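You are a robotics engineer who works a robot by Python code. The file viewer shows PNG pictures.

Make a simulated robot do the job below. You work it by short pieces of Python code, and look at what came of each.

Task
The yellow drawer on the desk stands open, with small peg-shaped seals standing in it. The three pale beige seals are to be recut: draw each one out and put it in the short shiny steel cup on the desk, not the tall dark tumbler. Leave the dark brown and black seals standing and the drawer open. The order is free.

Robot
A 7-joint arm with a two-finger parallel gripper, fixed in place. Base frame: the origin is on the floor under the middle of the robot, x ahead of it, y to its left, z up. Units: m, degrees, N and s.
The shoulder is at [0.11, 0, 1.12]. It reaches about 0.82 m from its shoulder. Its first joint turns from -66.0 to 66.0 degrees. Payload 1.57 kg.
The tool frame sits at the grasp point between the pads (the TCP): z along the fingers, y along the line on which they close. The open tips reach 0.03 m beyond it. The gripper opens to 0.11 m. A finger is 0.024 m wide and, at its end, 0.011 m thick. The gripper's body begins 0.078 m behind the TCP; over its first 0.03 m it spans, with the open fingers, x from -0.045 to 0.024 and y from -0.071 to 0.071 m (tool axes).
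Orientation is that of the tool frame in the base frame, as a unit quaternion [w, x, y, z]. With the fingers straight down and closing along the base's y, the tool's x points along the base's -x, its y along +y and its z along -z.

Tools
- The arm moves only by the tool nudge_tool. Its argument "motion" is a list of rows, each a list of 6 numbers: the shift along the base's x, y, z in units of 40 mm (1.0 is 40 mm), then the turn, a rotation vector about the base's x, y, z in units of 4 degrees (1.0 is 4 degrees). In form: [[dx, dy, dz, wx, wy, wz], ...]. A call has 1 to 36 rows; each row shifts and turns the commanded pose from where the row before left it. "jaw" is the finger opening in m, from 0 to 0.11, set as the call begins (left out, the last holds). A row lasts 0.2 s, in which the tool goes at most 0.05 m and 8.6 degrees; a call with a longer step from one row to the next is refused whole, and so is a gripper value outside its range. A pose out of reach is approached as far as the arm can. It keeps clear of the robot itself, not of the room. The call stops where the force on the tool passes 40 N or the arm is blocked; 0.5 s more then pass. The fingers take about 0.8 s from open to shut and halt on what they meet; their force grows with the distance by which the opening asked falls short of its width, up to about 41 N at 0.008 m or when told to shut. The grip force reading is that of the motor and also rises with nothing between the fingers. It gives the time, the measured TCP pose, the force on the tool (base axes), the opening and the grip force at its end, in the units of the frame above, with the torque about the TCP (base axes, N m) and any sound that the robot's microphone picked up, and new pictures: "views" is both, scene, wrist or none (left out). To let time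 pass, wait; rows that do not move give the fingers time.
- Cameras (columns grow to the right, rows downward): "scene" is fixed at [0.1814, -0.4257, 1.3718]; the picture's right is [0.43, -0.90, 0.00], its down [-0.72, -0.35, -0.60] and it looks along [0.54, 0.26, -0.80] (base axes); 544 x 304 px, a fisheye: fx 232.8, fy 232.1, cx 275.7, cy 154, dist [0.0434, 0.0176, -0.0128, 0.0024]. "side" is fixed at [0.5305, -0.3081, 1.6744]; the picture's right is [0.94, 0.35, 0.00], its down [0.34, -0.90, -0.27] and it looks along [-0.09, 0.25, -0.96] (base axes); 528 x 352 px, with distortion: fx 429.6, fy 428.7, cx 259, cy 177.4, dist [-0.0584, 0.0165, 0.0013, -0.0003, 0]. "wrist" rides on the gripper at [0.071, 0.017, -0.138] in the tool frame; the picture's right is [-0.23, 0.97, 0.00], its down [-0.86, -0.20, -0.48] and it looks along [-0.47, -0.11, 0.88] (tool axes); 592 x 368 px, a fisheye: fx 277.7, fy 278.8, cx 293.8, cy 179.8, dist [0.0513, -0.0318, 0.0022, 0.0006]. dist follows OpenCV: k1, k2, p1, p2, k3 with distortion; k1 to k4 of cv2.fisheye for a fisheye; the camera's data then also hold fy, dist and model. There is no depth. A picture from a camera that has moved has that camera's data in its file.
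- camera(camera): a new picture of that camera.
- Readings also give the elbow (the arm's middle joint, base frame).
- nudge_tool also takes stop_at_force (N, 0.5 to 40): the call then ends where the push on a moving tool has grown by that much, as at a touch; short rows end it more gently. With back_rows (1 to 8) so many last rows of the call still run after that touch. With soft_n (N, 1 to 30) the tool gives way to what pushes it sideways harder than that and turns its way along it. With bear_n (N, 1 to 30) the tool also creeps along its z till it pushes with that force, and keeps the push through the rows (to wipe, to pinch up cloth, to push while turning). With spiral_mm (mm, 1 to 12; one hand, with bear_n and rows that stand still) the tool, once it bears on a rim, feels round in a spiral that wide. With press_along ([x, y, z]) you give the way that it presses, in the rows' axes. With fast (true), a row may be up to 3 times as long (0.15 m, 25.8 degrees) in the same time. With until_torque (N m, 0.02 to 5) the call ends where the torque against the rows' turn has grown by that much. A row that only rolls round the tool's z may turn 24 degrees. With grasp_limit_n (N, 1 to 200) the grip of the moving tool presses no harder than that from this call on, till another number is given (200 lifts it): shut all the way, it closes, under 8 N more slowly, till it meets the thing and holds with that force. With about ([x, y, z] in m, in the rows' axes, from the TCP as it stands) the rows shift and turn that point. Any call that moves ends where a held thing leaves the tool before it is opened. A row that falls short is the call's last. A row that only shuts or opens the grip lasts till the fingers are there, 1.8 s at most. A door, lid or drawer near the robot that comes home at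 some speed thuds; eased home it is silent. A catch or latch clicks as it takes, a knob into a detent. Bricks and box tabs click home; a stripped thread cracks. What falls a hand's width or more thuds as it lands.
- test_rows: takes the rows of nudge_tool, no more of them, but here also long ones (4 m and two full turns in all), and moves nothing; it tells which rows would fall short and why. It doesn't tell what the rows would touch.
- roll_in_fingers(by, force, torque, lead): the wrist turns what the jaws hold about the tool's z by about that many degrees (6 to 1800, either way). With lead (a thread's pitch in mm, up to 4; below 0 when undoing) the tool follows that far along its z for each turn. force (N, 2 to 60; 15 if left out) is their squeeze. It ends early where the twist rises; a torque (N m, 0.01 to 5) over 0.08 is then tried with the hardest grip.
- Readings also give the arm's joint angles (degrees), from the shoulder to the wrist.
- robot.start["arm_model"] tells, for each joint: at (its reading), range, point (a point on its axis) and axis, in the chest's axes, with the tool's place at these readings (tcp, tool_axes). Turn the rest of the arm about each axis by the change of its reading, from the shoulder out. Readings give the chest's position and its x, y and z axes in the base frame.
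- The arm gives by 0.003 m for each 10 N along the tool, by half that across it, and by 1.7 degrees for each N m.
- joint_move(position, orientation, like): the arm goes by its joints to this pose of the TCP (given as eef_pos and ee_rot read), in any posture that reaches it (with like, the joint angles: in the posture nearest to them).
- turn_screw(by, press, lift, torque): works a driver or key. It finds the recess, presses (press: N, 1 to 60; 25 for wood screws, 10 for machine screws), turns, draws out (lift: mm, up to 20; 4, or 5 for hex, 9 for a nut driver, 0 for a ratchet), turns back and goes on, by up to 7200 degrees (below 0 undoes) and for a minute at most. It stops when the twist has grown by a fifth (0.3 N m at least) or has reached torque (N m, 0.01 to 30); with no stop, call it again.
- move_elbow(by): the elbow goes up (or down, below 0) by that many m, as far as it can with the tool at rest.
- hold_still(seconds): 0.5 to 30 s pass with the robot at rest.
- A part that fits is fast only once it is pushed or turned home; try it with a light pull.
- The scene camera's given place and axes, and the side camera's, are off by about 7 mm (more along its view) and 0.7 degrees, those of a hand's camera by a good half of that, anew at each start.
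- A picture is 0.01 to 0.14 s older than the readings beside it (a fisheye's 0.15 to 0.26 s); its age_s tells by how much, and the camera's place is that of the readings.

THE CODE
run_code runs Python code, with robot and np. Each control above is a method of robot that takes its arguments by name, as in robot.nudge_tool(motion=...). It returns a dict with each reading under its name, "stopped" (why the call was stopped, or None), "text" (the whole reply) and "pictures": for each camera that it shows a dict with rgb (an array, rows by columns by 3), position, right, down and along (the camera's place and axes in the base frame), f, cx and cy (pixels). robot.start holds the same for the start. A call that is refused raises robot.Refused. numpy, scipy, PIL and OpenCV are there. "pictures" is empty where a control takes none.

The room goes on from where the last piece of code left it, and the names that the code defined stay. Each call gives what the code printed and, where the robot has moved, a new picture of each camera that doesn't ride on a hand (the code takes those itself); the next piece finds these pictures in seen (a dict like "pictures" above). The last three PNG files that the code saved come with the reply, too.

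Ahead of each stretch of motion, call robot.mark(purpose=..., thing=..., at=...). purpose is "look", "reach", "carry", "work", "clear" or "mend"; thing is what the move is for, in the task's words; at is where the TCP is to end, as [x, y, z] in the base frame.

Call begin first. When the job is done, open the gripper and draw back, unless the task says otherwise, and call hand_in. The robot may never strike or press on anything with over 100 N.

Request:
begin()

```text
The code runs in /workdir/runs/start0.
t: 0.0
eef_pos: [0.2669, -0.333, 1.1123]
ee_rot: [0.0, 0.0, 1.0, 0.0]
ft_force: [0.0, -0.6, -0.4]
ft_torque: [0.02, -0.02, 0.0]
gripper_width: 0.1099
gripper_force: 0.1
joint angles: [49.7, 19.5, -10.8, 96.0, 3.9, 64.9, -61.5]
elbow: [0.1952, -0.1067, 1.4289]
chest position: [0.1102, 0.0006, 1.12]
chest axes: [[1.0, 0.0, 0.0], [0.0, 1.0, 0.0], [0.0, 0.0, 1.0]]
at 0 s; pictures: scene, side
```

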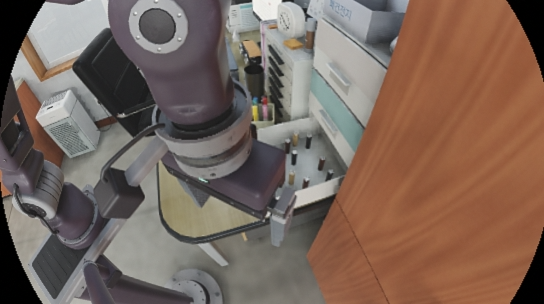

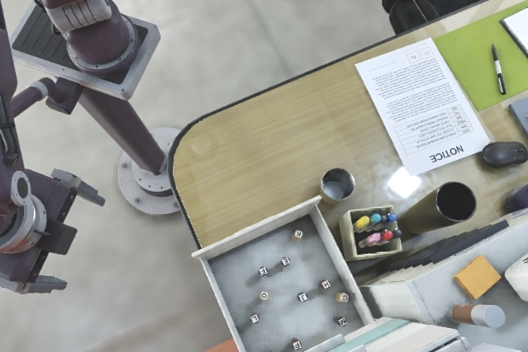

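```python
from PIL import Image
import cv2
print(robot.start.keys())
print(robot.start['arm_model'])
P={}
for c in ['scene','side','wrist']:
    r=robot.camera(camera=c)
    p=r['pictures'][c]; P[c]=p
    print(c,{k:v for k,v in p.items() if k!='rgb'})
def up(rgb,box,s,name):
    im=Image.fromarray(rgb).crop(box); im=im.resize((im.width*s,im.height*s),Image.BICUBIC); im.save(name)
up(P['side']['rgb'],(180,150,440,352),5,'a.png')
up(P['scene']['rgb'],(220,60,400,250),6,'b.png')
up(P['wrist']['rgb'],(0,0,592,368),2,'c.png')
```

```text
dict_keys(['stopped', 'text', 't', 'eef_pos', 'ee_rot', 'ft_force', 'ft_torque', 'gripper_width', 'gripper_force', 'joint angles', 'elbow', 'chest position', 'chest axes', 'pictures', 'arm_model'])
{'at': [49.67, 19.48, -10.77, 96.0, 3.94, 64.88, -61.51], 'range': [[-64.0, 64.0], [-84.0, 118.0], [-147.0, 147.0], [2.0, 147.0], [-164.0, 164.0], [-115.0, 115.0], [-172.0, 172.0]], 'point': [[0.0, 0.0, -0.114], [0.0, 0.0, 0.0], [0.0218, -0.0257, 0.0951], [0.0849, -0.1078, 0.3083], [0.1257, -0.179, 0.2996], [0.1564, -0.3329, 0.2293], [0.1564, -0.3329, 0.1653]], 'axis': [[0.0, 0.0, -1.0], [0.7623, 0.6472, 0.0], [0.2158, -0.2542, 0.9428], [0.8629, 0.5016, -0.0623], [0.432, -0.7958, -0.4244], [0.8789, 0.4771, 0.0], [0.0, -0.0001, -1.0]], 'slides': [False, False, False, False, False, False, False], 'tcp': [0.1565, -0.3329, -0.0077], 'tool_axes': [[-1.0, -0.0001, 0.0], [-0.0001, 1.0, -0.0001], [0.0, -0.0001, -1.0]]}
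scene {'position': array([ 0.1814, -0.4257,  1.3718]), 'right': array([ 0.4331, -0.9013,  0.    ]), 'down': array([-0.719 , -0.3455, -0.6031]), 'along': array([ 0.5436,  0.2612, -0.7977]), 'f': 232.8, 'cx': 275.7, 'cy': 154.0, 'fy': 232.1, 'dist': array([ 0.0434,  0.0176, -0.0128,  0.0024]), 'model': 'fisheye', 'age_s': 0.23}
side {'position': array([ 0.5305, -0.3081,  1.6744]), 'right': array([0.9368, 0.3499, 0.    ]), 'down': array([ 0.3371, -0.9026, -0.2678]), 'along': array([-0.0937,  0.2509, -0.9635]), 'f': 429.6, 'cx': 259.0, 'cy': 177.4, 'fy': 428.7, 'dist': array([-0.0584,  0.0165,  0.0013, -0.0003,  0.    ]), 'model': 'radial', 'age_s': 0.026}
wrist {'position': array([ 0.1936, -0.3157,  1.2515]), 'right': array([ 2.284e-01,  9.736e-01, -5.000e-04]), 'down': array([ 0.8547, -0.2002,  0.4789]), 'along': array([ 0.4662, -0.1098, -0.8779]), 'f': 277.7, 'cx': 293.8, 'cy': 179.8, 'fy': 278.8, 'dist': array([ 0.0513, -0.0318,  0.0022,  0.0006]), 'model': 'fisheye', 'age_s': 0.167}
at 0 s; pictures: a.png, b.png, c.png
```

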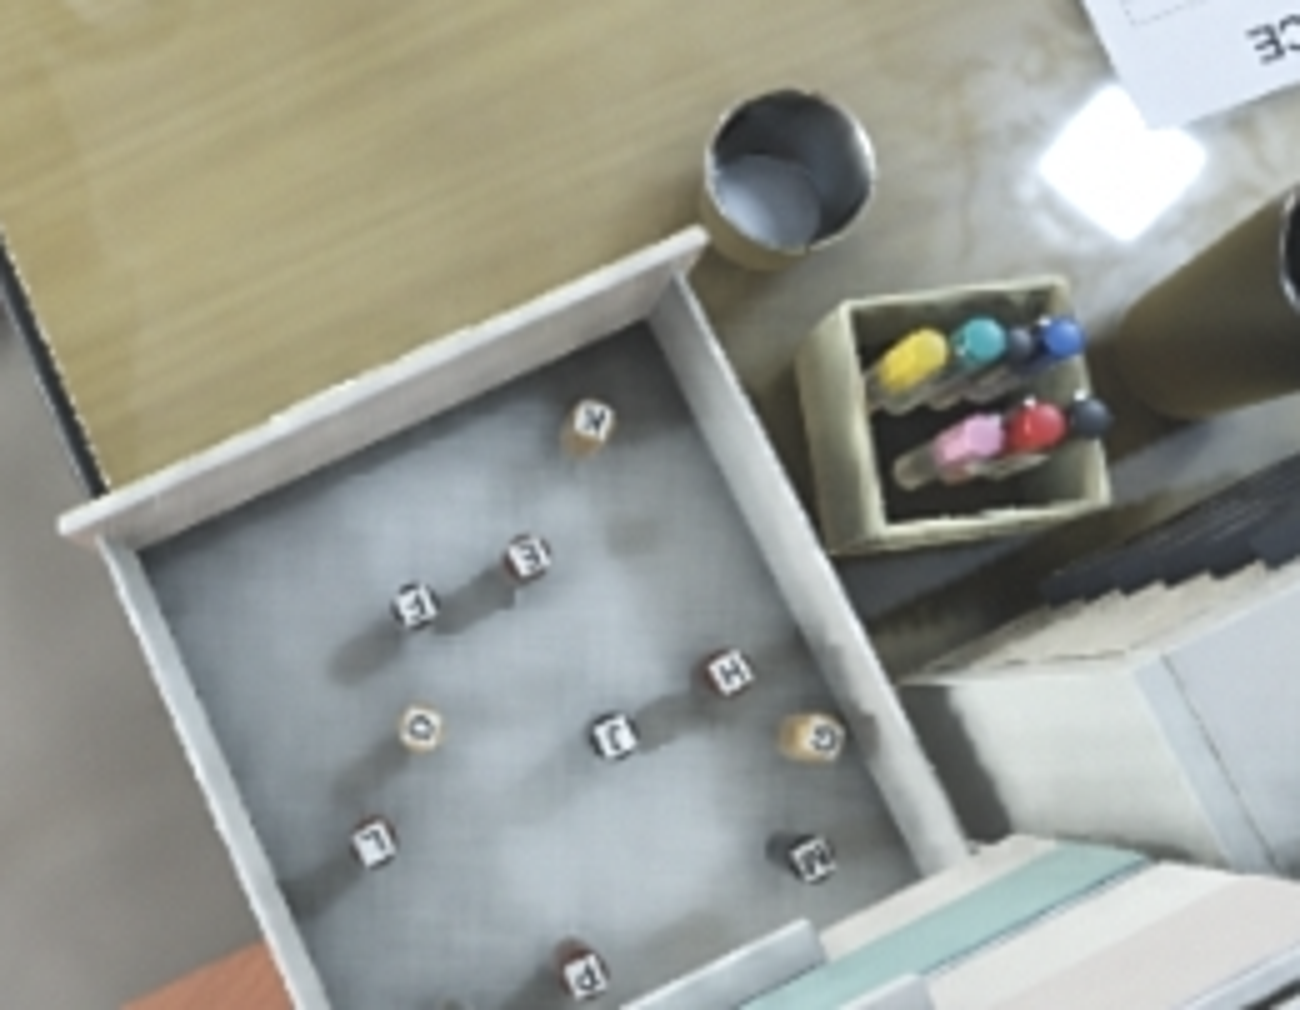

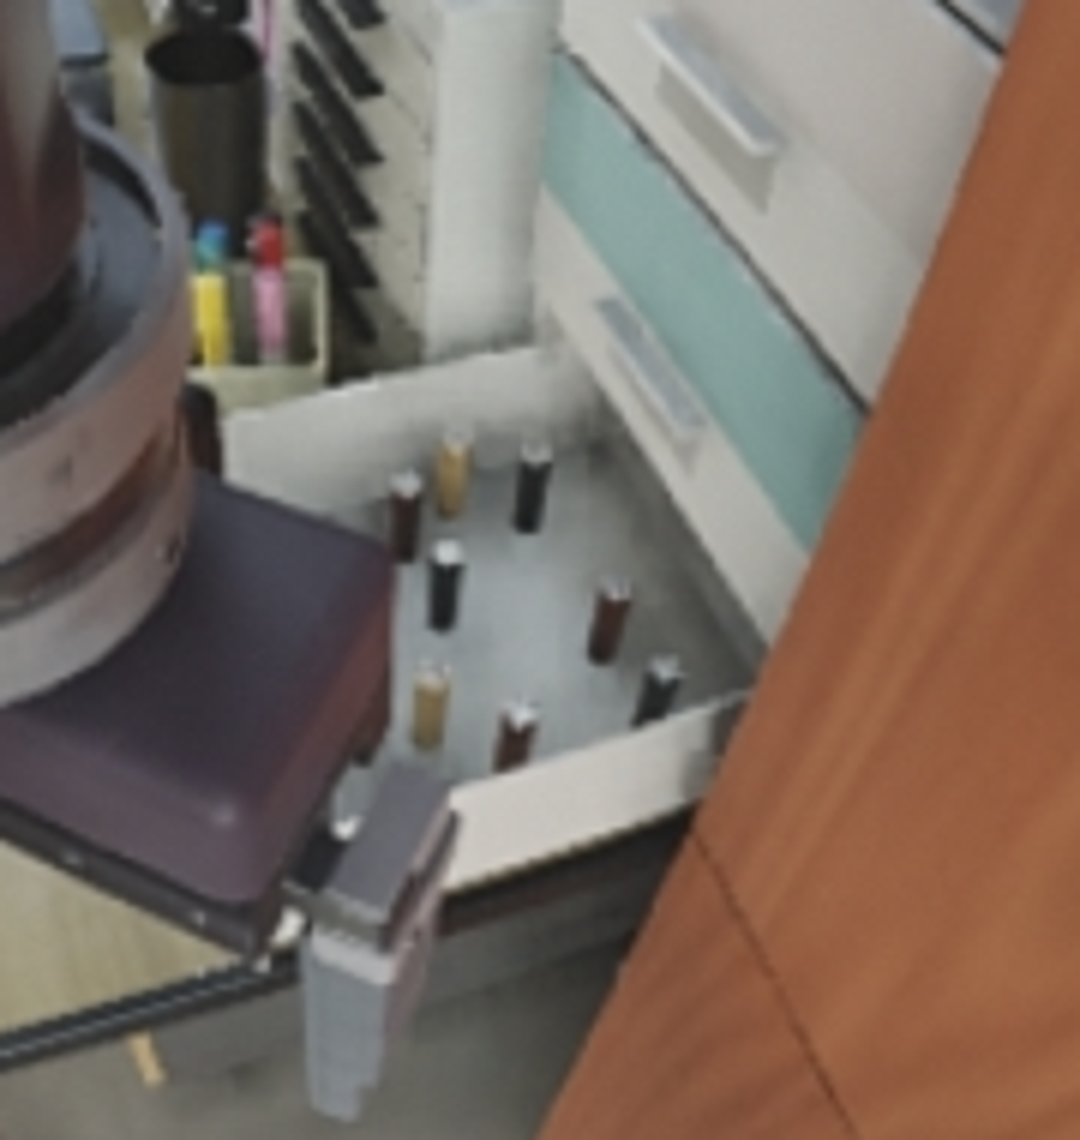

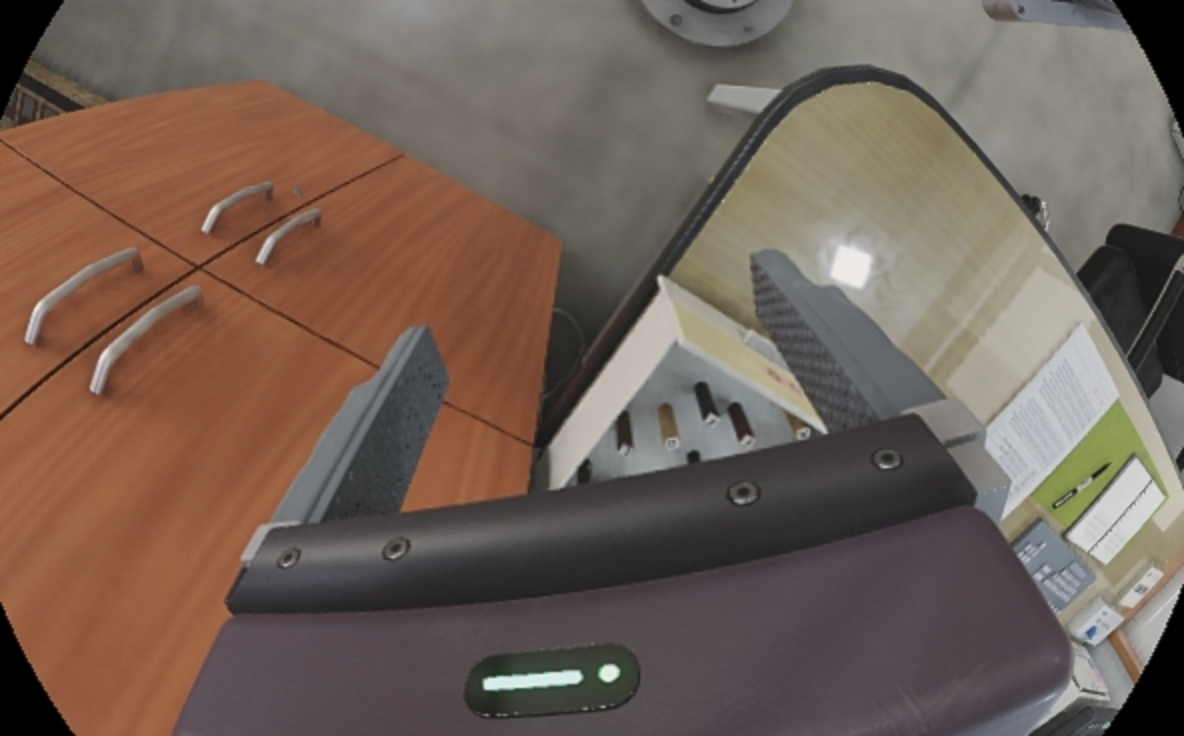

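```python
def Kmat(p): return np.array([[p['f'],0,p['cx']],[0,p.get('fy',p['f']),p['cy']],[0,0,1.]])
def Rc(p): return np.array([p['right'],p['down'],p['along']])
def ray(p,uv):
    pt=np.array(uv,float).reshape(1,1,2)
    if p['model']=='fisheye': n=cv2.fisheye.undistortPoints(pt,Kmat(p),np.array(p['dist'],float))
    else: n=cv2.undistortPoints(pt,Kmat(p),np.array(p['dist'],float))
    d=Rc(p).T@np.array([*n.ravel(),1.]); return np.array(p['position']),d/np.linalg.norm(d)
def proj(p,X):
    X=np.atleast_2d(X).astype(float); c=(X-p['position'])@Rc(p).T
    if p['model']=='fisheye': uv,_=cv2.fisheye.projectPoints(c.reshape(-1,1,3),np.zeros(3),np.zeros(3),Kmat(p),np.array(p['dist'],float))
    else: uv,_=cv2.projectPoints(c.reshape(-1,1,3),np.zeros(3),np.zeros(3),Kmat(p),np.array(p['dist'],float))
    return uv.reshape(-1,2)
def tri(obs):
    A=np.zeros((3,3));b=np.zeros(3);rs=[ray(p,uv) for p,uv in obs]
    for o,d in rs:
        M=np.eye(3)-np.outer(d,d);A+=M;b+=M@o
    X=np.linalg.solve(A,b)
    return X,[np.linalg.norm(np.cross(X-o,d)) for o,d in rs]
def onz(p,uv,z):
    o,d=ray(p,uv); return o+d*(z-o[2])/d[2]
sd=lambda u,v:(180+(u+.5)/5-.5,150+(v+.5)/5-.5)
sc=lambda u,v:(220+(u+.5)/6-.5,60+(v+.5)/6-.5)
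wr=lambda u,v:((u+.5)/2-.5,(v+.5)/2-.5)
np.set_printoptions(precision=4,suppress=True)
S={'K':(593,419),'E':(528,555),'F':(415,605),'D':(421,729),'L':(373,843),'H':(730,670),'J':(614,736),'G':(822,739),'M':(813,859),'P':(585,977)}
C={'G':(456,438),'M':(536,452),'H':(405,482),'J':(447,551),'P':(616,587),'D':(433,673),'L':(521,714),'F':(345,825)}
W={'L':(626,450),'D':(672,442),'F':(712,419),'E':(746,439),'K':(803,433)}
for k in S:
    o=[(P['side'],sd(*S[k]))]
    if k in C: print(k,'sc',*tri(o+[(P['scene'],sc(*C[k]))]))
    if k in W: print(k,'wr',*tri(o+[(P['wrist'],wr(*W[k]))]))
print('front corner',tri([(P['side'],sd(65,523)),(P['wrist'],wr(679,341))]))
up(P['wrist']['rgb'],(260,120,440,260),7,'c.png')
up(P['scene']['rgb'],(0,0,544,304),3,'b.png')
up(P['side']['rgb'],(0,0,528,352),3,'a.png')
```

```text
K wr [ 0.5626 -0.1698  0.8081] [np.float64(0.004727567344000123), np.float64(0.004727567344000073)]
E wr [ 0.5559 -0.2302  0.806 ] [np.float64(0.004933258808747782), np.float64(0.004933258808747748)]
F sc [ 0.5206 -0.2578  0.6147] [np.float64(0.009516925913156093), np.float64(0.009516925913156182)]
F wr [ 0.5203 -0.2636  0.8086] [np.float64(0.004016423918227377), np.float64(0.0040164239182274445)]
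D sc [ 0.5395 -0.3049  0.788 ] [np.float64(0.0016439542578554948), np.float64(0.0016439542578555132)]
D wr [ 0.5388 -0.307   0.8082] [np.float64(0.0035504572331927567), np.float64(0.003550457233192742)]
L sc [ 0.537  -0.353   0.7863] [np.float64(0.0019368683113531462), np.float64(0.001936868311353136)]
L wr [ 0.5361 -0.3536  0.8103] [np.float64(0.0036580104973995475), np.float64(0.0036580104973995145)]
H sc [ 0.6485 -0.2405  0.7868] [np.float64(0.0022851588879994806), np.float64(0.002285158887999626)]
J sc [ 0.6127 -0.281   0.7887] [np.float64(0.0019926055413744125), np.float64(0.001992605541374474)]
G sc [ 0.6916 -0.2533  0.7865] [np.float64(0.0021473124472087264), np.float64(0.0021473124472086813)]
M sc [ 0.7024 -0.2983  0.7857] [np.float64(0.0019307301494625067), np.float64(0.0019307301494625854)]
P sc [ 0.6321 -0.3708  0.7853] [np.float64(0.001370524548213742), np.float64(0.001370524548213563)]
front corner (array([ 0.3907, -0.2863,  0.8797]), [np.float64(0.005397655678333934), np.float64(0.005397655678333899)])
at 0 s; pictures: c.png, b.png, a.png
```

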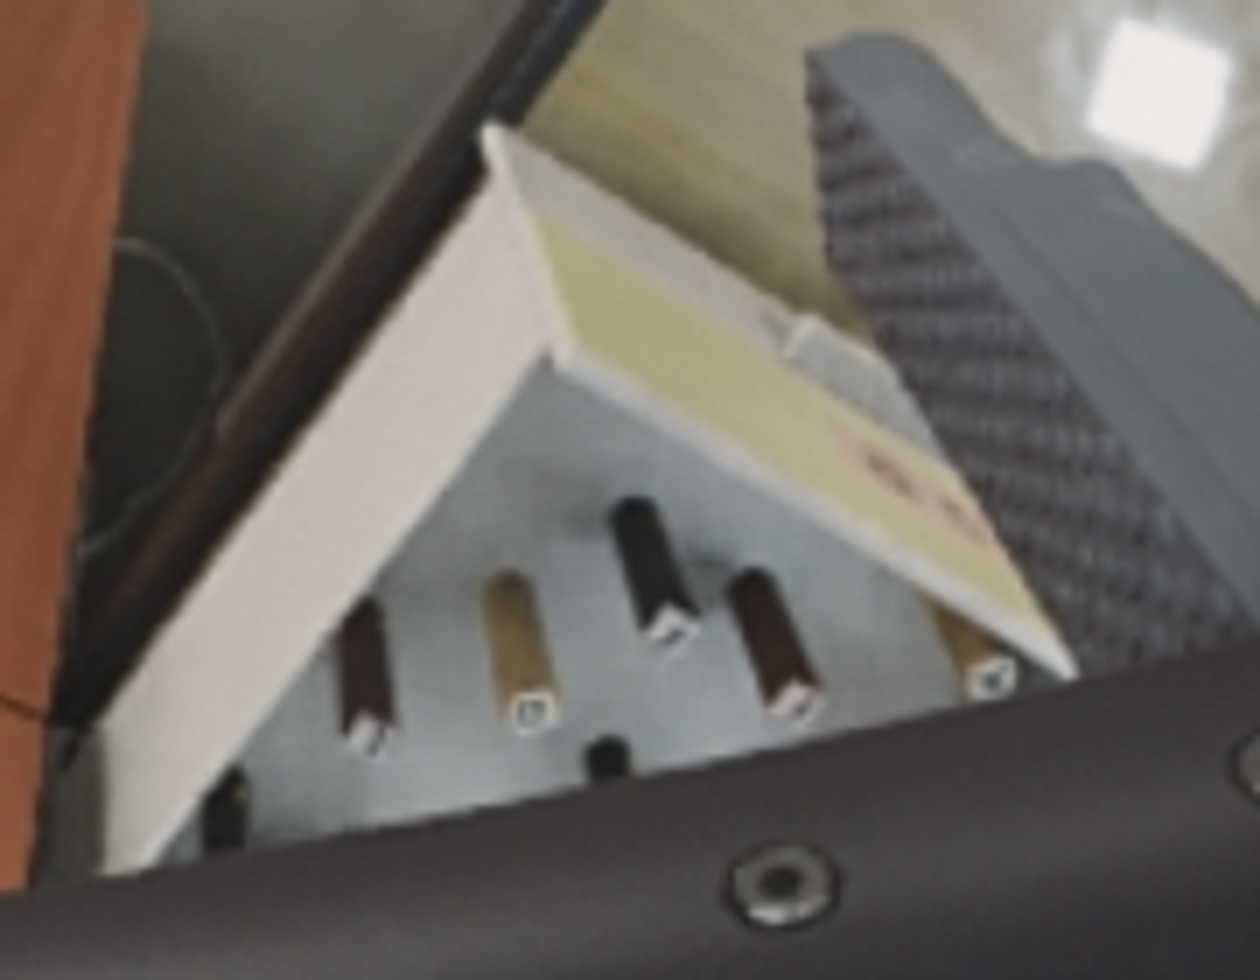

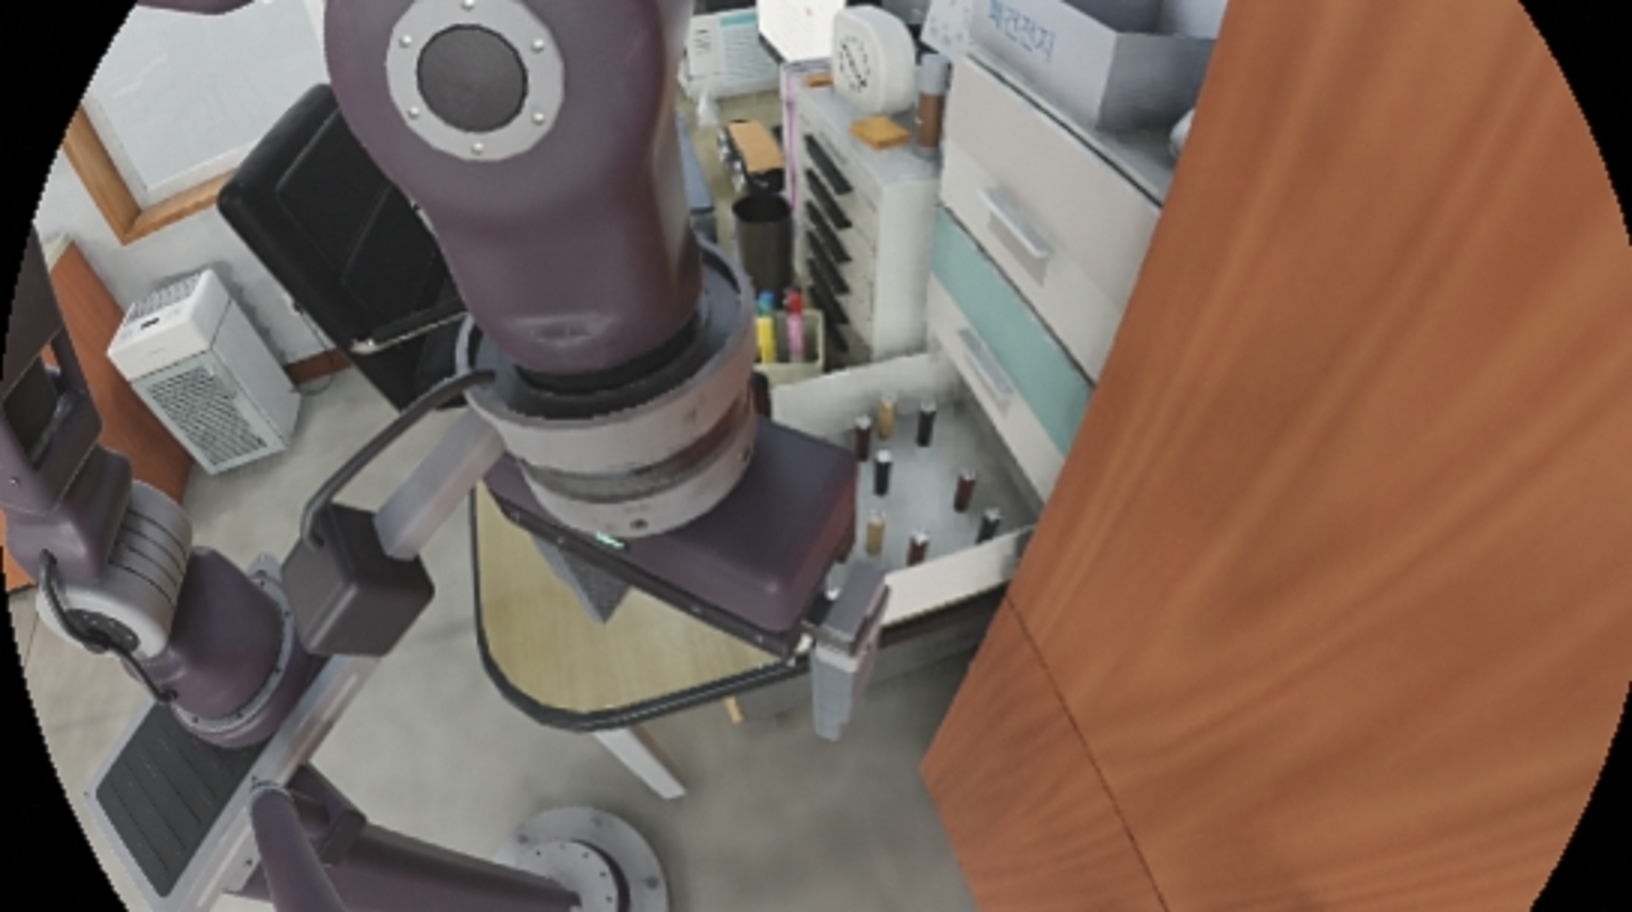

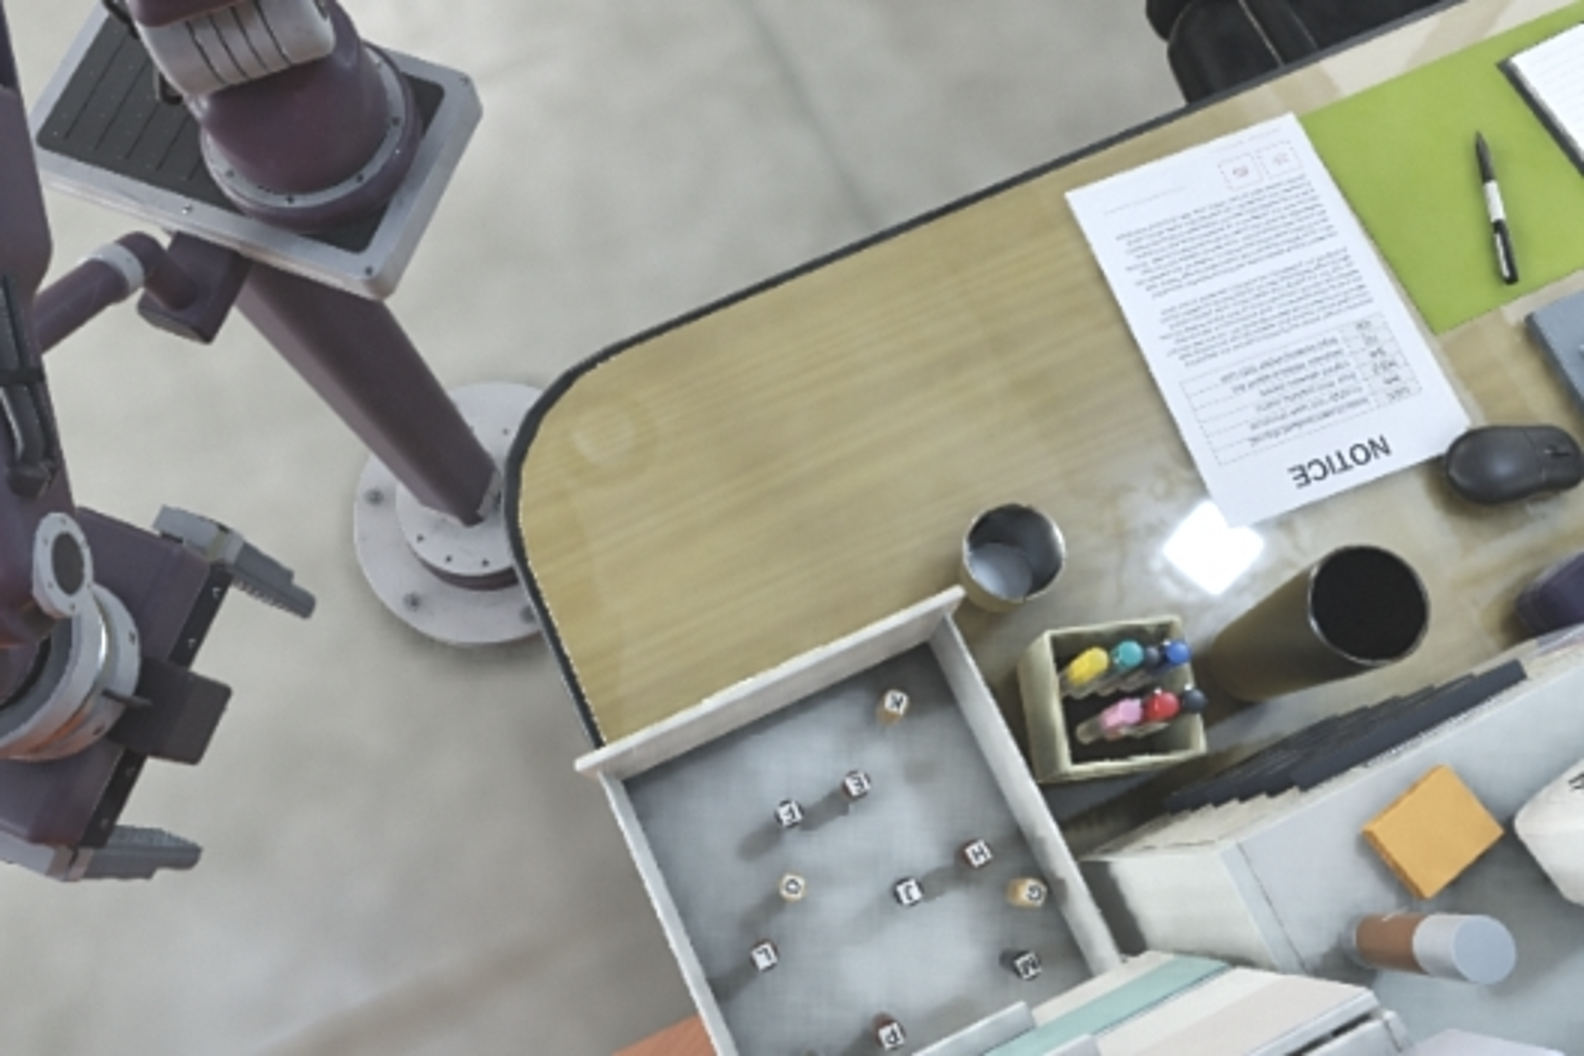

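```python
def avg(c,n=6):
    ps=[robot.camera(camera=c)['pictures'][c] for _ in range(n)]
    p=dict(ps[-1]); p['rgb']=np.mean([q['rgb'].astype(float) for q in ps],0).round().astype(np.uint8); return p
P0={c:avg(c) for c in ['scene','side','wrist']}
s3=lambda u,v:((u+.5)/3-.5,(v+.5)/3-.5)
w7=lambda u,v:(260+(u+.5)/7-.5,120+(v+.5)/7-.5)
ps,pc,pw=P0['side'],P0['scene'],P0['wrist']
A=onz(ps,sd(65,523),.87);B=onz(ps,sd(703,233),.87);print(A,B,np.linalg.norm(A-B),np.degrees(np.arctan2(*(B-A)[1::-1])))
for n,uv,z in [('wallL0',(108,540),.85),('wallL1',(315,1005),.85),('wallR0',(682,278),.85),('wallR1',(968,850),.85),('floorL',(142,552),.745),('floorR',(648,318),.745),('floorR1',(920,875),.745),('cup rim',(790,170),.80),('cupbot',(765,205),.73),('pen y',(925,352),.87),('pen p',(980,435),.87),('holder',(850,305),.83),('holder',(885,540),.83)]:
    print(n,onz(ps,sd(*uv),z))
print('wall end',tri([(ps,sd(968,850)),(pc,sc(548,347))]))
print('handle2',tri([(ps,sd(808,920)),(pc,sc(598,300))]))
print('handle3',tri([(ps,sd(918,975)),(pc,sc(641,24))]))
print('cab top corner',tri([(ps,s3(1372,995)),(pc,s3(957,60))]))
print('pink',tri([(ps,sd(985,432)),(pc,sc(270,268))]))
print('red',tri([(ps,sd(1040,425)),(pc,sc(267,228))]))
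print('yellow',tri([(ps,sd(928,350)),(pc,sc(207,275))]))
print('note',tri([(ps,s3(1435,830)),(pc,s3(880,128))]))
# overlay robot points
from scipy.spatial.transform import Rotation as Rot
def q2R(q): return Rot.from_quat([q[1],q[2],q[3],q[0]]).as_matrix()
T=np.array(robot.start['eef_pos']);R0=q2R(robot.start['ee_rot'])
pts=[T+R0@np.array([sx*.012,sy*y,.03]) for sx in(-1,1) for sy in(-1,1) for y in (.055,.066)]
def over(p,X,box,s,name):
    im=np.array(Image.fromarray(p['rgb']).crop(box).resize(((box[2]-box[0])*s,(box[3]-box[1])*s),Image.BICUBIC))
    if len(X):
      for u,v in proj(p,np.array(X)):
        cv2.circle(im,(int(round((u-box[0]+.5)*s-.5)),int(round((v-box[1]+.5)*s-.5))),3,(255,0,0),-1)
    Image.fromarray(im).save(name)
over(ps,pts,(0,150,150,310),6,'a.png');over(pc,pts,(170,160,320,260),7,'b.png');over(pw,pts,(110,100,510,310),4,'c.png')
```

```text
[ 0.3887 -0.2806  0.87  ] [ 0.5756 -0.0927  0.87  ] 0.2650730330778966 45.14854761526892
wallL0 [ 0.4029 -0.28    0.85  ]
wallL1 [ 0.5363 -0.4081  0.85  ]
wallR0 [ 0.5747 -0.1074  0.85  ]
wallR1 [ 0.7423 -0.2746  0.85  ]
floorL [ 0.4023 -0.2761  0.745 ]
floorR [ 0.572  -0.1041  0.745 ]
floorR1 [ 0.7534 -0.2867  0.745 ]
cup rim [ 0.6055 -0.0351  0.8   ]
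cupbot [ 0.6058 -0.0329  0.73  ]
pen y [ 0.6695 -0.1072  0.87  ]
pen p [ 0.6982 -0.1303  0.87  ]
holder [ 0.6425 -0.0895  0.83  ]
holder [ 0.6833 -0.1738  0.83  ]
wall end (array([ 0.7522, -0.2792,  0.8179]), [np.float64(0.0060810725198697435), np.float64(0.006081072519869729)])
handle2 (array([ 0.6795, -0.3206,  0.9293]), [np.float64(0.0033941935194719383), np.float64(0.0033941935194719323)])
handle3 (array([ 0.6803, -0.3202,  1.0806]), [np.float64(0.0016806094139577739), np.float64(0.0016806094139576284)])
cab top corner (array([ 0.7592, -0.2675,  1.1577]), [np.float64(0.001068558160485117), np.float64(0.0010685581604850103)])
pink (array([ 0.7035, -0.1294,  0.8582]), [np.float64(0.003669766453679331), np.float64(0.003669766453679355)])
red (array([ 0.7187, -0.1217,  0.8732]), [np.float64(0.002294697291188089), np.float64(0.002294697291188054)])
yellow (array([ 0.6713, -0.1089,  0.8707]), [np.float64(0.0027995302251113277), np.float64(0.002799530225111431)])
note (array([ 0.8208, -0.1751,  1.0441]), [np.float64(0.002792174438157854), np.float64(0.0027921744381577364)])
at 0 s; pictures: a.png, b.png, c.png
```

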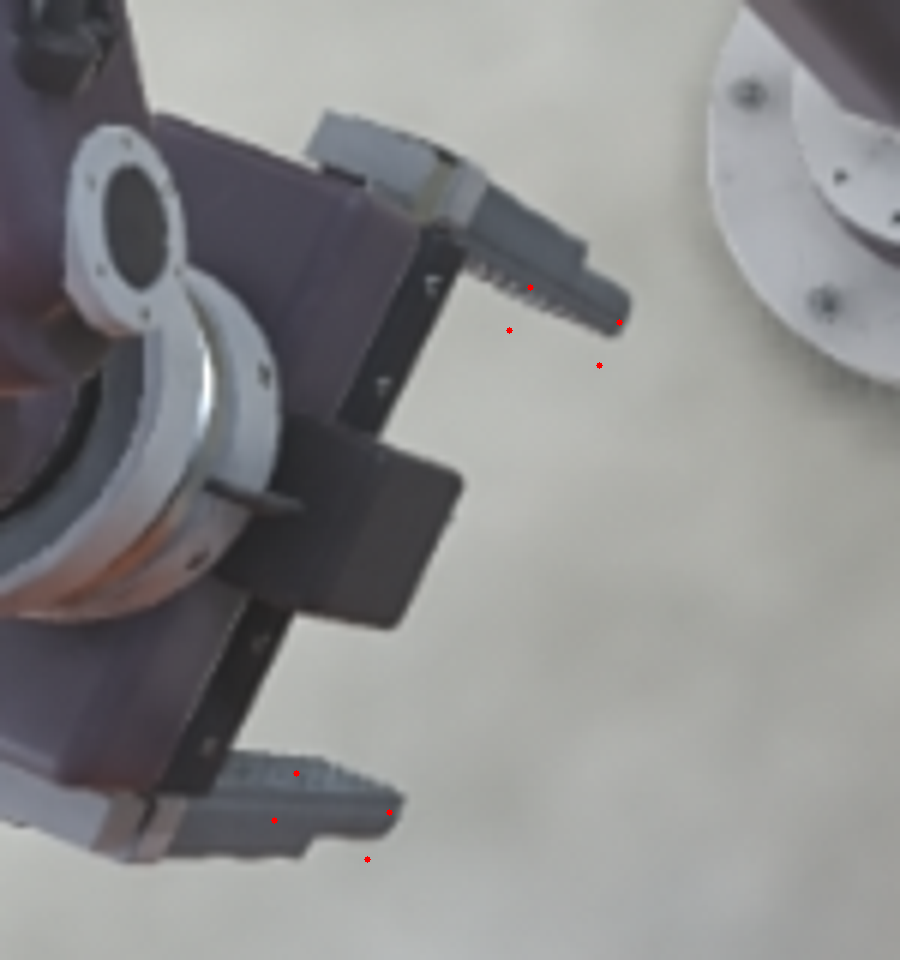

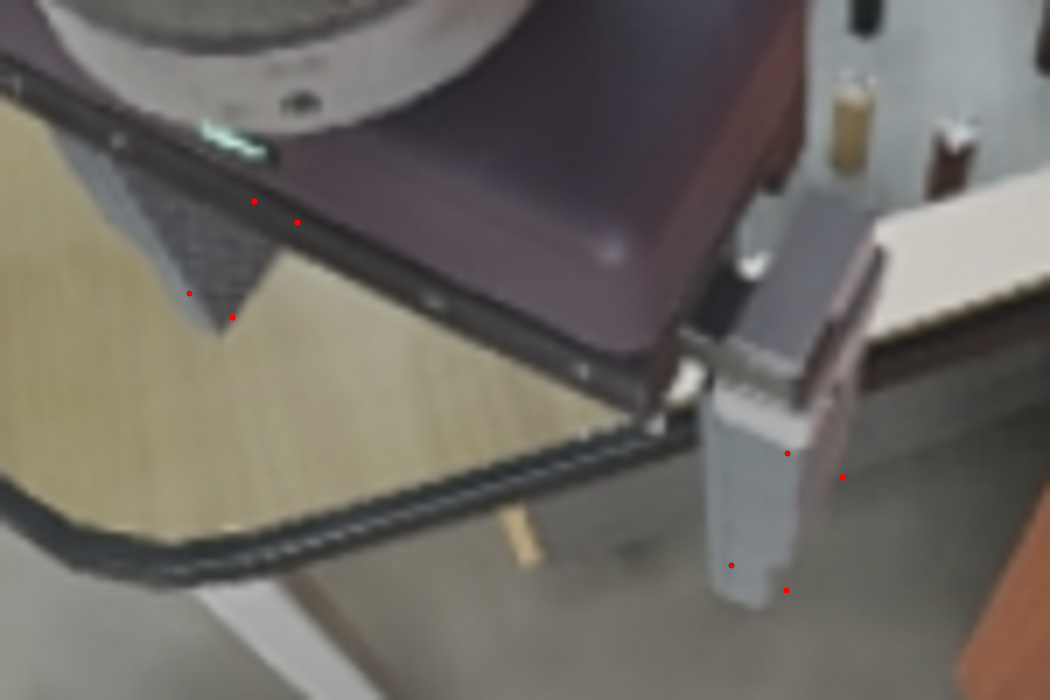

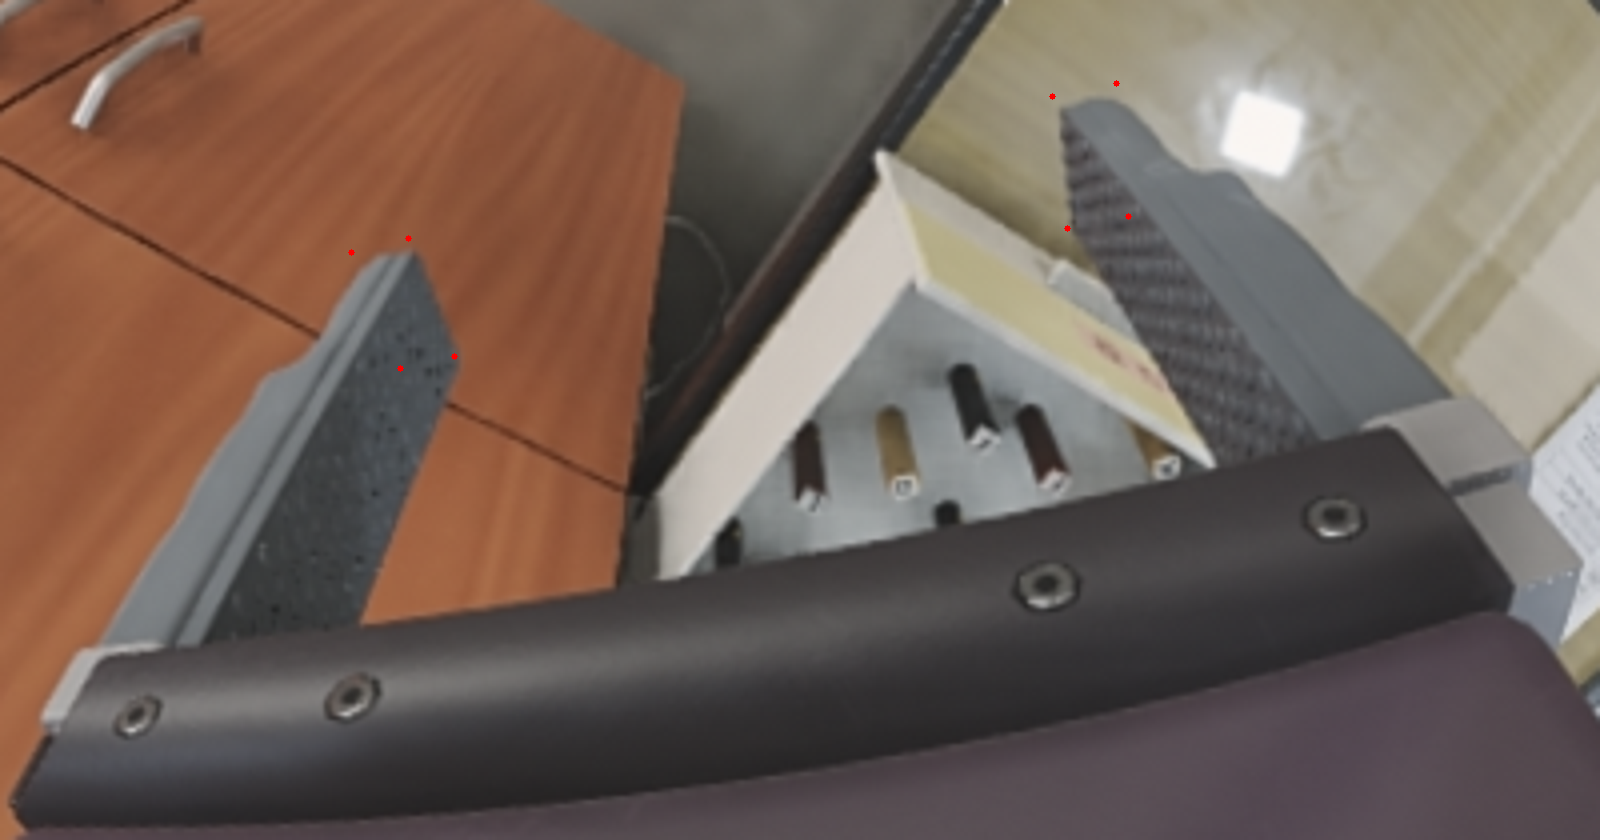

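```python
U=np.array([1,1,0])/2**.5;V=np.array([1,-1,0])/2**.5;Z=np.array([0,0,1.])
def uvz(X): X=np.array(X); return np.array([X@U,X@V,X[...,2]]).T
def xyz(u,v,z): return u*U+v*V+z*Z
print('wardrobe floor',uvz(onz(ps,s3(615,1055),0)),uvz(onz(ps,s3(700,1017),0)),uvz(onz(pw,wr(561,241),0)),uvz(onz(pw,wr(263,80),0)),uvz(onz(pc,s3(921,770),0)))
print('wardrobe seam',uvz(tri([(pw,wr(533,445)),(pc,s3(1006,592))])[0]))
def Rtool(yaw,tilt=0,side=0):
    # yaw about z from the start attitude; tilt: fingers point away from the camera side
    return (Rot.from_euler('z',yaw,degrees=True)*Rot.from_euler('x',side,degrees=True)*Rot.from_euler('y',-tilt,degrees=True)).as_matrix()@np.diag([-1.,1,-1])
cmd={'p':T.copy(),'R':R0.copy()}
def rows_from(poses,p=None,R=None):
    p=cmd['p'] if p is None else p; R=cmd['R'] if R is None else R; rows=[]
    for q,Q in poses:
        rows.append([*((q-p)/.04),*(np.degrees(Rot.from_matrix(Q@R.T).as_rotvec())/4)]); p,R=q,Q
    return [[float(x) for x in r] for r in rows]
def line(p1,R1,n,p0=None,Ra=None,ease=True):
    p0=cmd['p'] if p0 is None else p0; Ra=cmd['R'] if Ra is None else Ra
    rv=Rot.from_matrix(R1@Ra.T).as_rotvec(); out=[]
    for i in range(1,n+1):
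        s=i/n
        if ease: s=s*s*(3-2*s)
        out.append((p0+(np.array(p1)-p0)*s,Rot.from_rotvec(rv*s).as_matrix()@Ra))
    return out
def test(poses): return robot.test_rows(motion=rows_from(poses))['text']
print(test([(np.array([.535,-.303,.95]),Rtool(-50)),(np.array([.539,-.307,.80]),Rtool(-50)),(np.array([.539,-.307,.97]),Rtool(-50)),(np.array([.606,-.035,.97]),Rtool(-45)),(np.array([.606,-.035,.80]),Rtool(-45))]))
for yaw,t in [(-45,15),(-45,20),(0,20),(15,20),(15,25),(25,25),(25,30),(30,35)]:
    print(yaw,t,test([(np.array([.606,-.1,.97]),Rtool(yaw,t)),(np.array([.689,-.253,.81]),Rtool(yaw,t))]))
```

```text
wardrobe floor [-0.1057  0.6898  0.    ] [0.0068 0.6921 0.    ] [0.0536 0.7067 0.    ] [-0.7713  0.7085  0.    ] [0.0412 0.695  0.    ]
wardrobe seam [0.0421 0.6779 0.8039]
every row is in reach
-45 15 every row is in reach
-45 20 every row is in reach
0 20 every row is in reach
15 20 every row is in reach
15 25 every row is in reach
25 25 every row is in reach
25 30 every row is in reach
30 35 every row is in reach
at 0 s; pictures: scene, side
```

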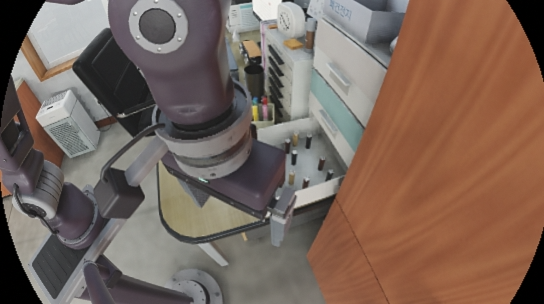

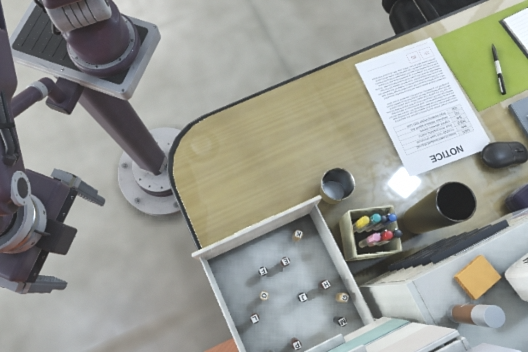

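```python
LOG=[]
def go(poses,**kw):
    r=robot.nudge_tool(motion=rows_from(poses),**kw)
    if r['stopped']: cmd['p']=np.array(r['eef_pos']);cmd['R']=q2R(r['ee_rot'])
    else: cmd['p'],cmd['R']=np.array(poses[-1][0]),poses[-1][1]
    print(r['text']); LOG.append(r); return r
robot.mark(purpose='reach',thing='pale beige seal (D)',at=[.539,-.307,.805])
r=go(line(np.array([.532,-.300,.95]),Rtool(-50),13),jaw=.04)
P1={c:avg(c) for c in ['scene','side','wrist']};r1=r
up(P1['wrist']['rgb'],(0,0,592,368),3,'c.png')
up(P1['scene']['rgb'],(120,0,420,260),4,'b.png')
```

```text
t: 3.1
eef_pos: [0.5308, -0.3007, 0.9481]
ee_rot: [0.0, 0.424, 0.906, 0.0]
ft_force: [-0.8, -0.3, -1.0]
ft_torque: [0.01, 0.03, 0.0]
gripper_width: 0.0398
gripper_force: 0.0
joint angles: [24.0, 57.6, -14.4, 62.2, 13.6, 61.8, 11.7]
elbow: [0.3797, -0.1274, 1.2761]
joints allow a turn about the tool's z of: [180.0, -230.0]
chest position: [0.1102, 0.0006, 1.12]
chest axes: [[1.0, 0.0, 0.0], [0.0, 1.0, 0.0], [0.0, 0.0, 1.0]]
at 3 s; pictures: scene, side, c.png, b.png
```

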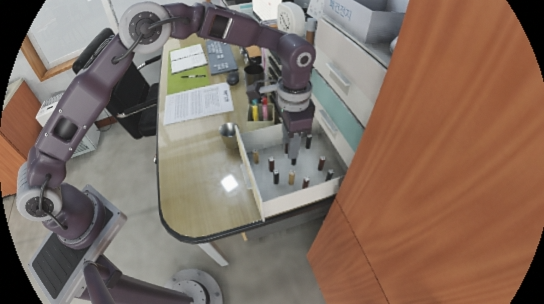

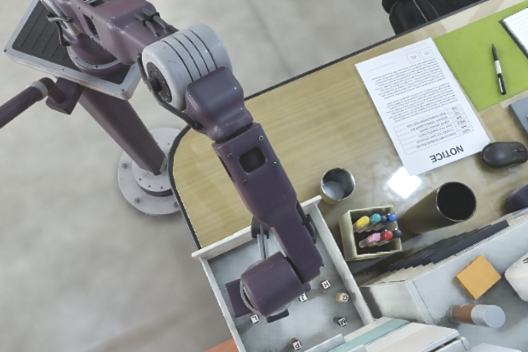

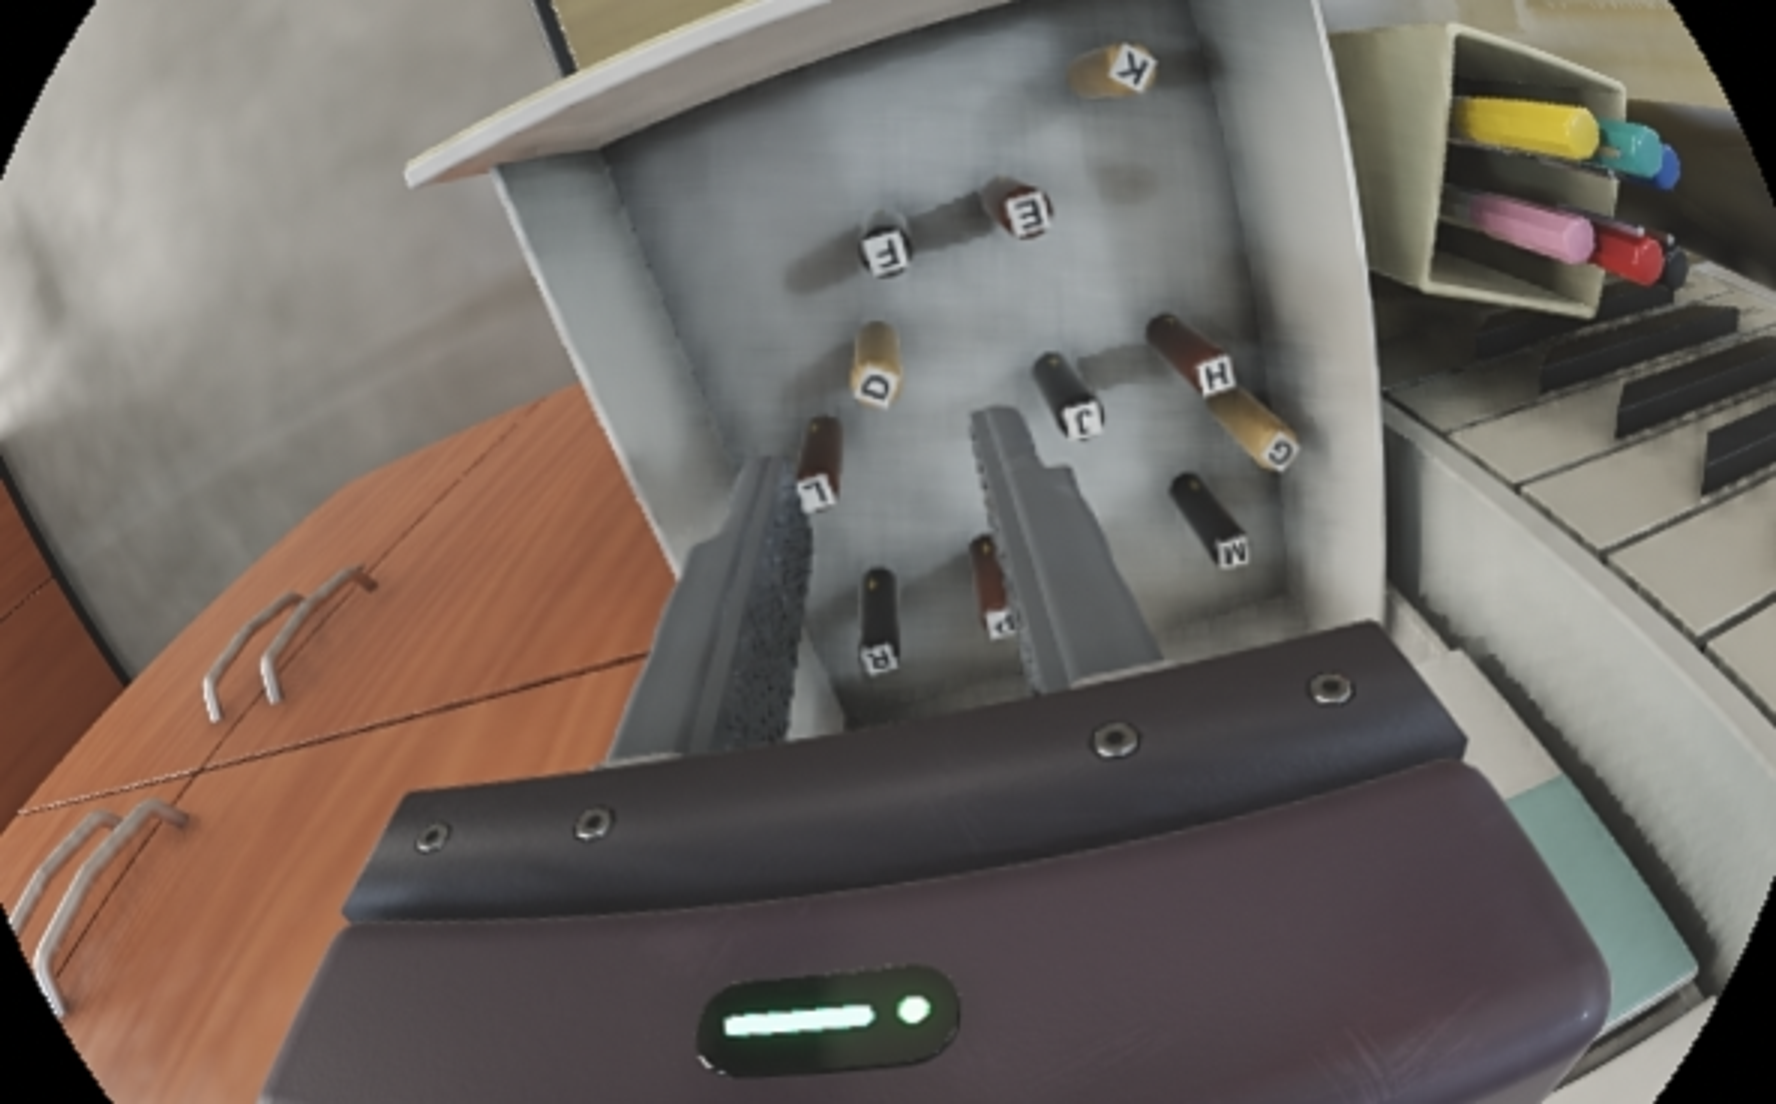

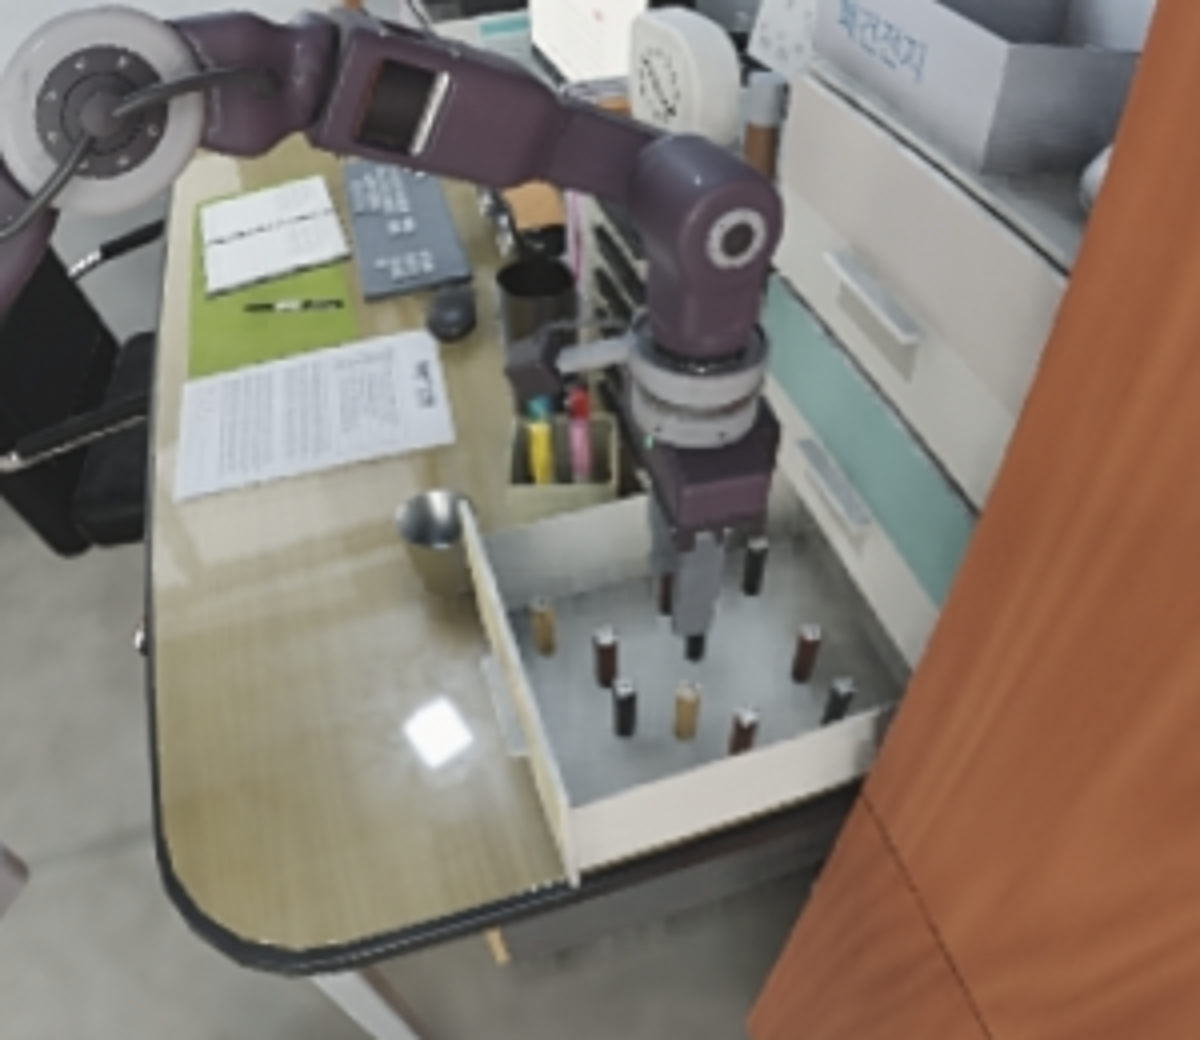

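```python
up(P1['wrist']['rgb'],(230,0,470,240),6,'c.png')
up(P1['scene']['rgb'],(210,110,350,230),10,'b.png')
up(P0['side']['rgb'],(185,160,385,352),7,'a.png')
print({k:v for k,v in P1['wrist'].items() if k!='rgb'}, r1['ee_rot'], r1['eef_pos'])
```

```text
{'position': array([ 0.4981, -0.2347,  1.0888]), 'right': array([ 0.893 ,  0.4501, -0.003 ]), 'down': array([ 0.3962, -0.7828,  0.4799]), 'along': array([ 0.2137, -0.4298, -0.8773]), 'f': 277.7, 'cx': 293.8, 'cy': 179.8, 'fy': 278.8, 'dist': array([ 0.0513, -0.0318,  0.0022,  0.0006]), 'model': 'fisheye', 'age_s': 0.187} [0.0, 0.424, 0.906, 0.0] [0.5308, -0.3007, 0.9481]
at 3 s; pictures: c.png, b.png, a.png
```

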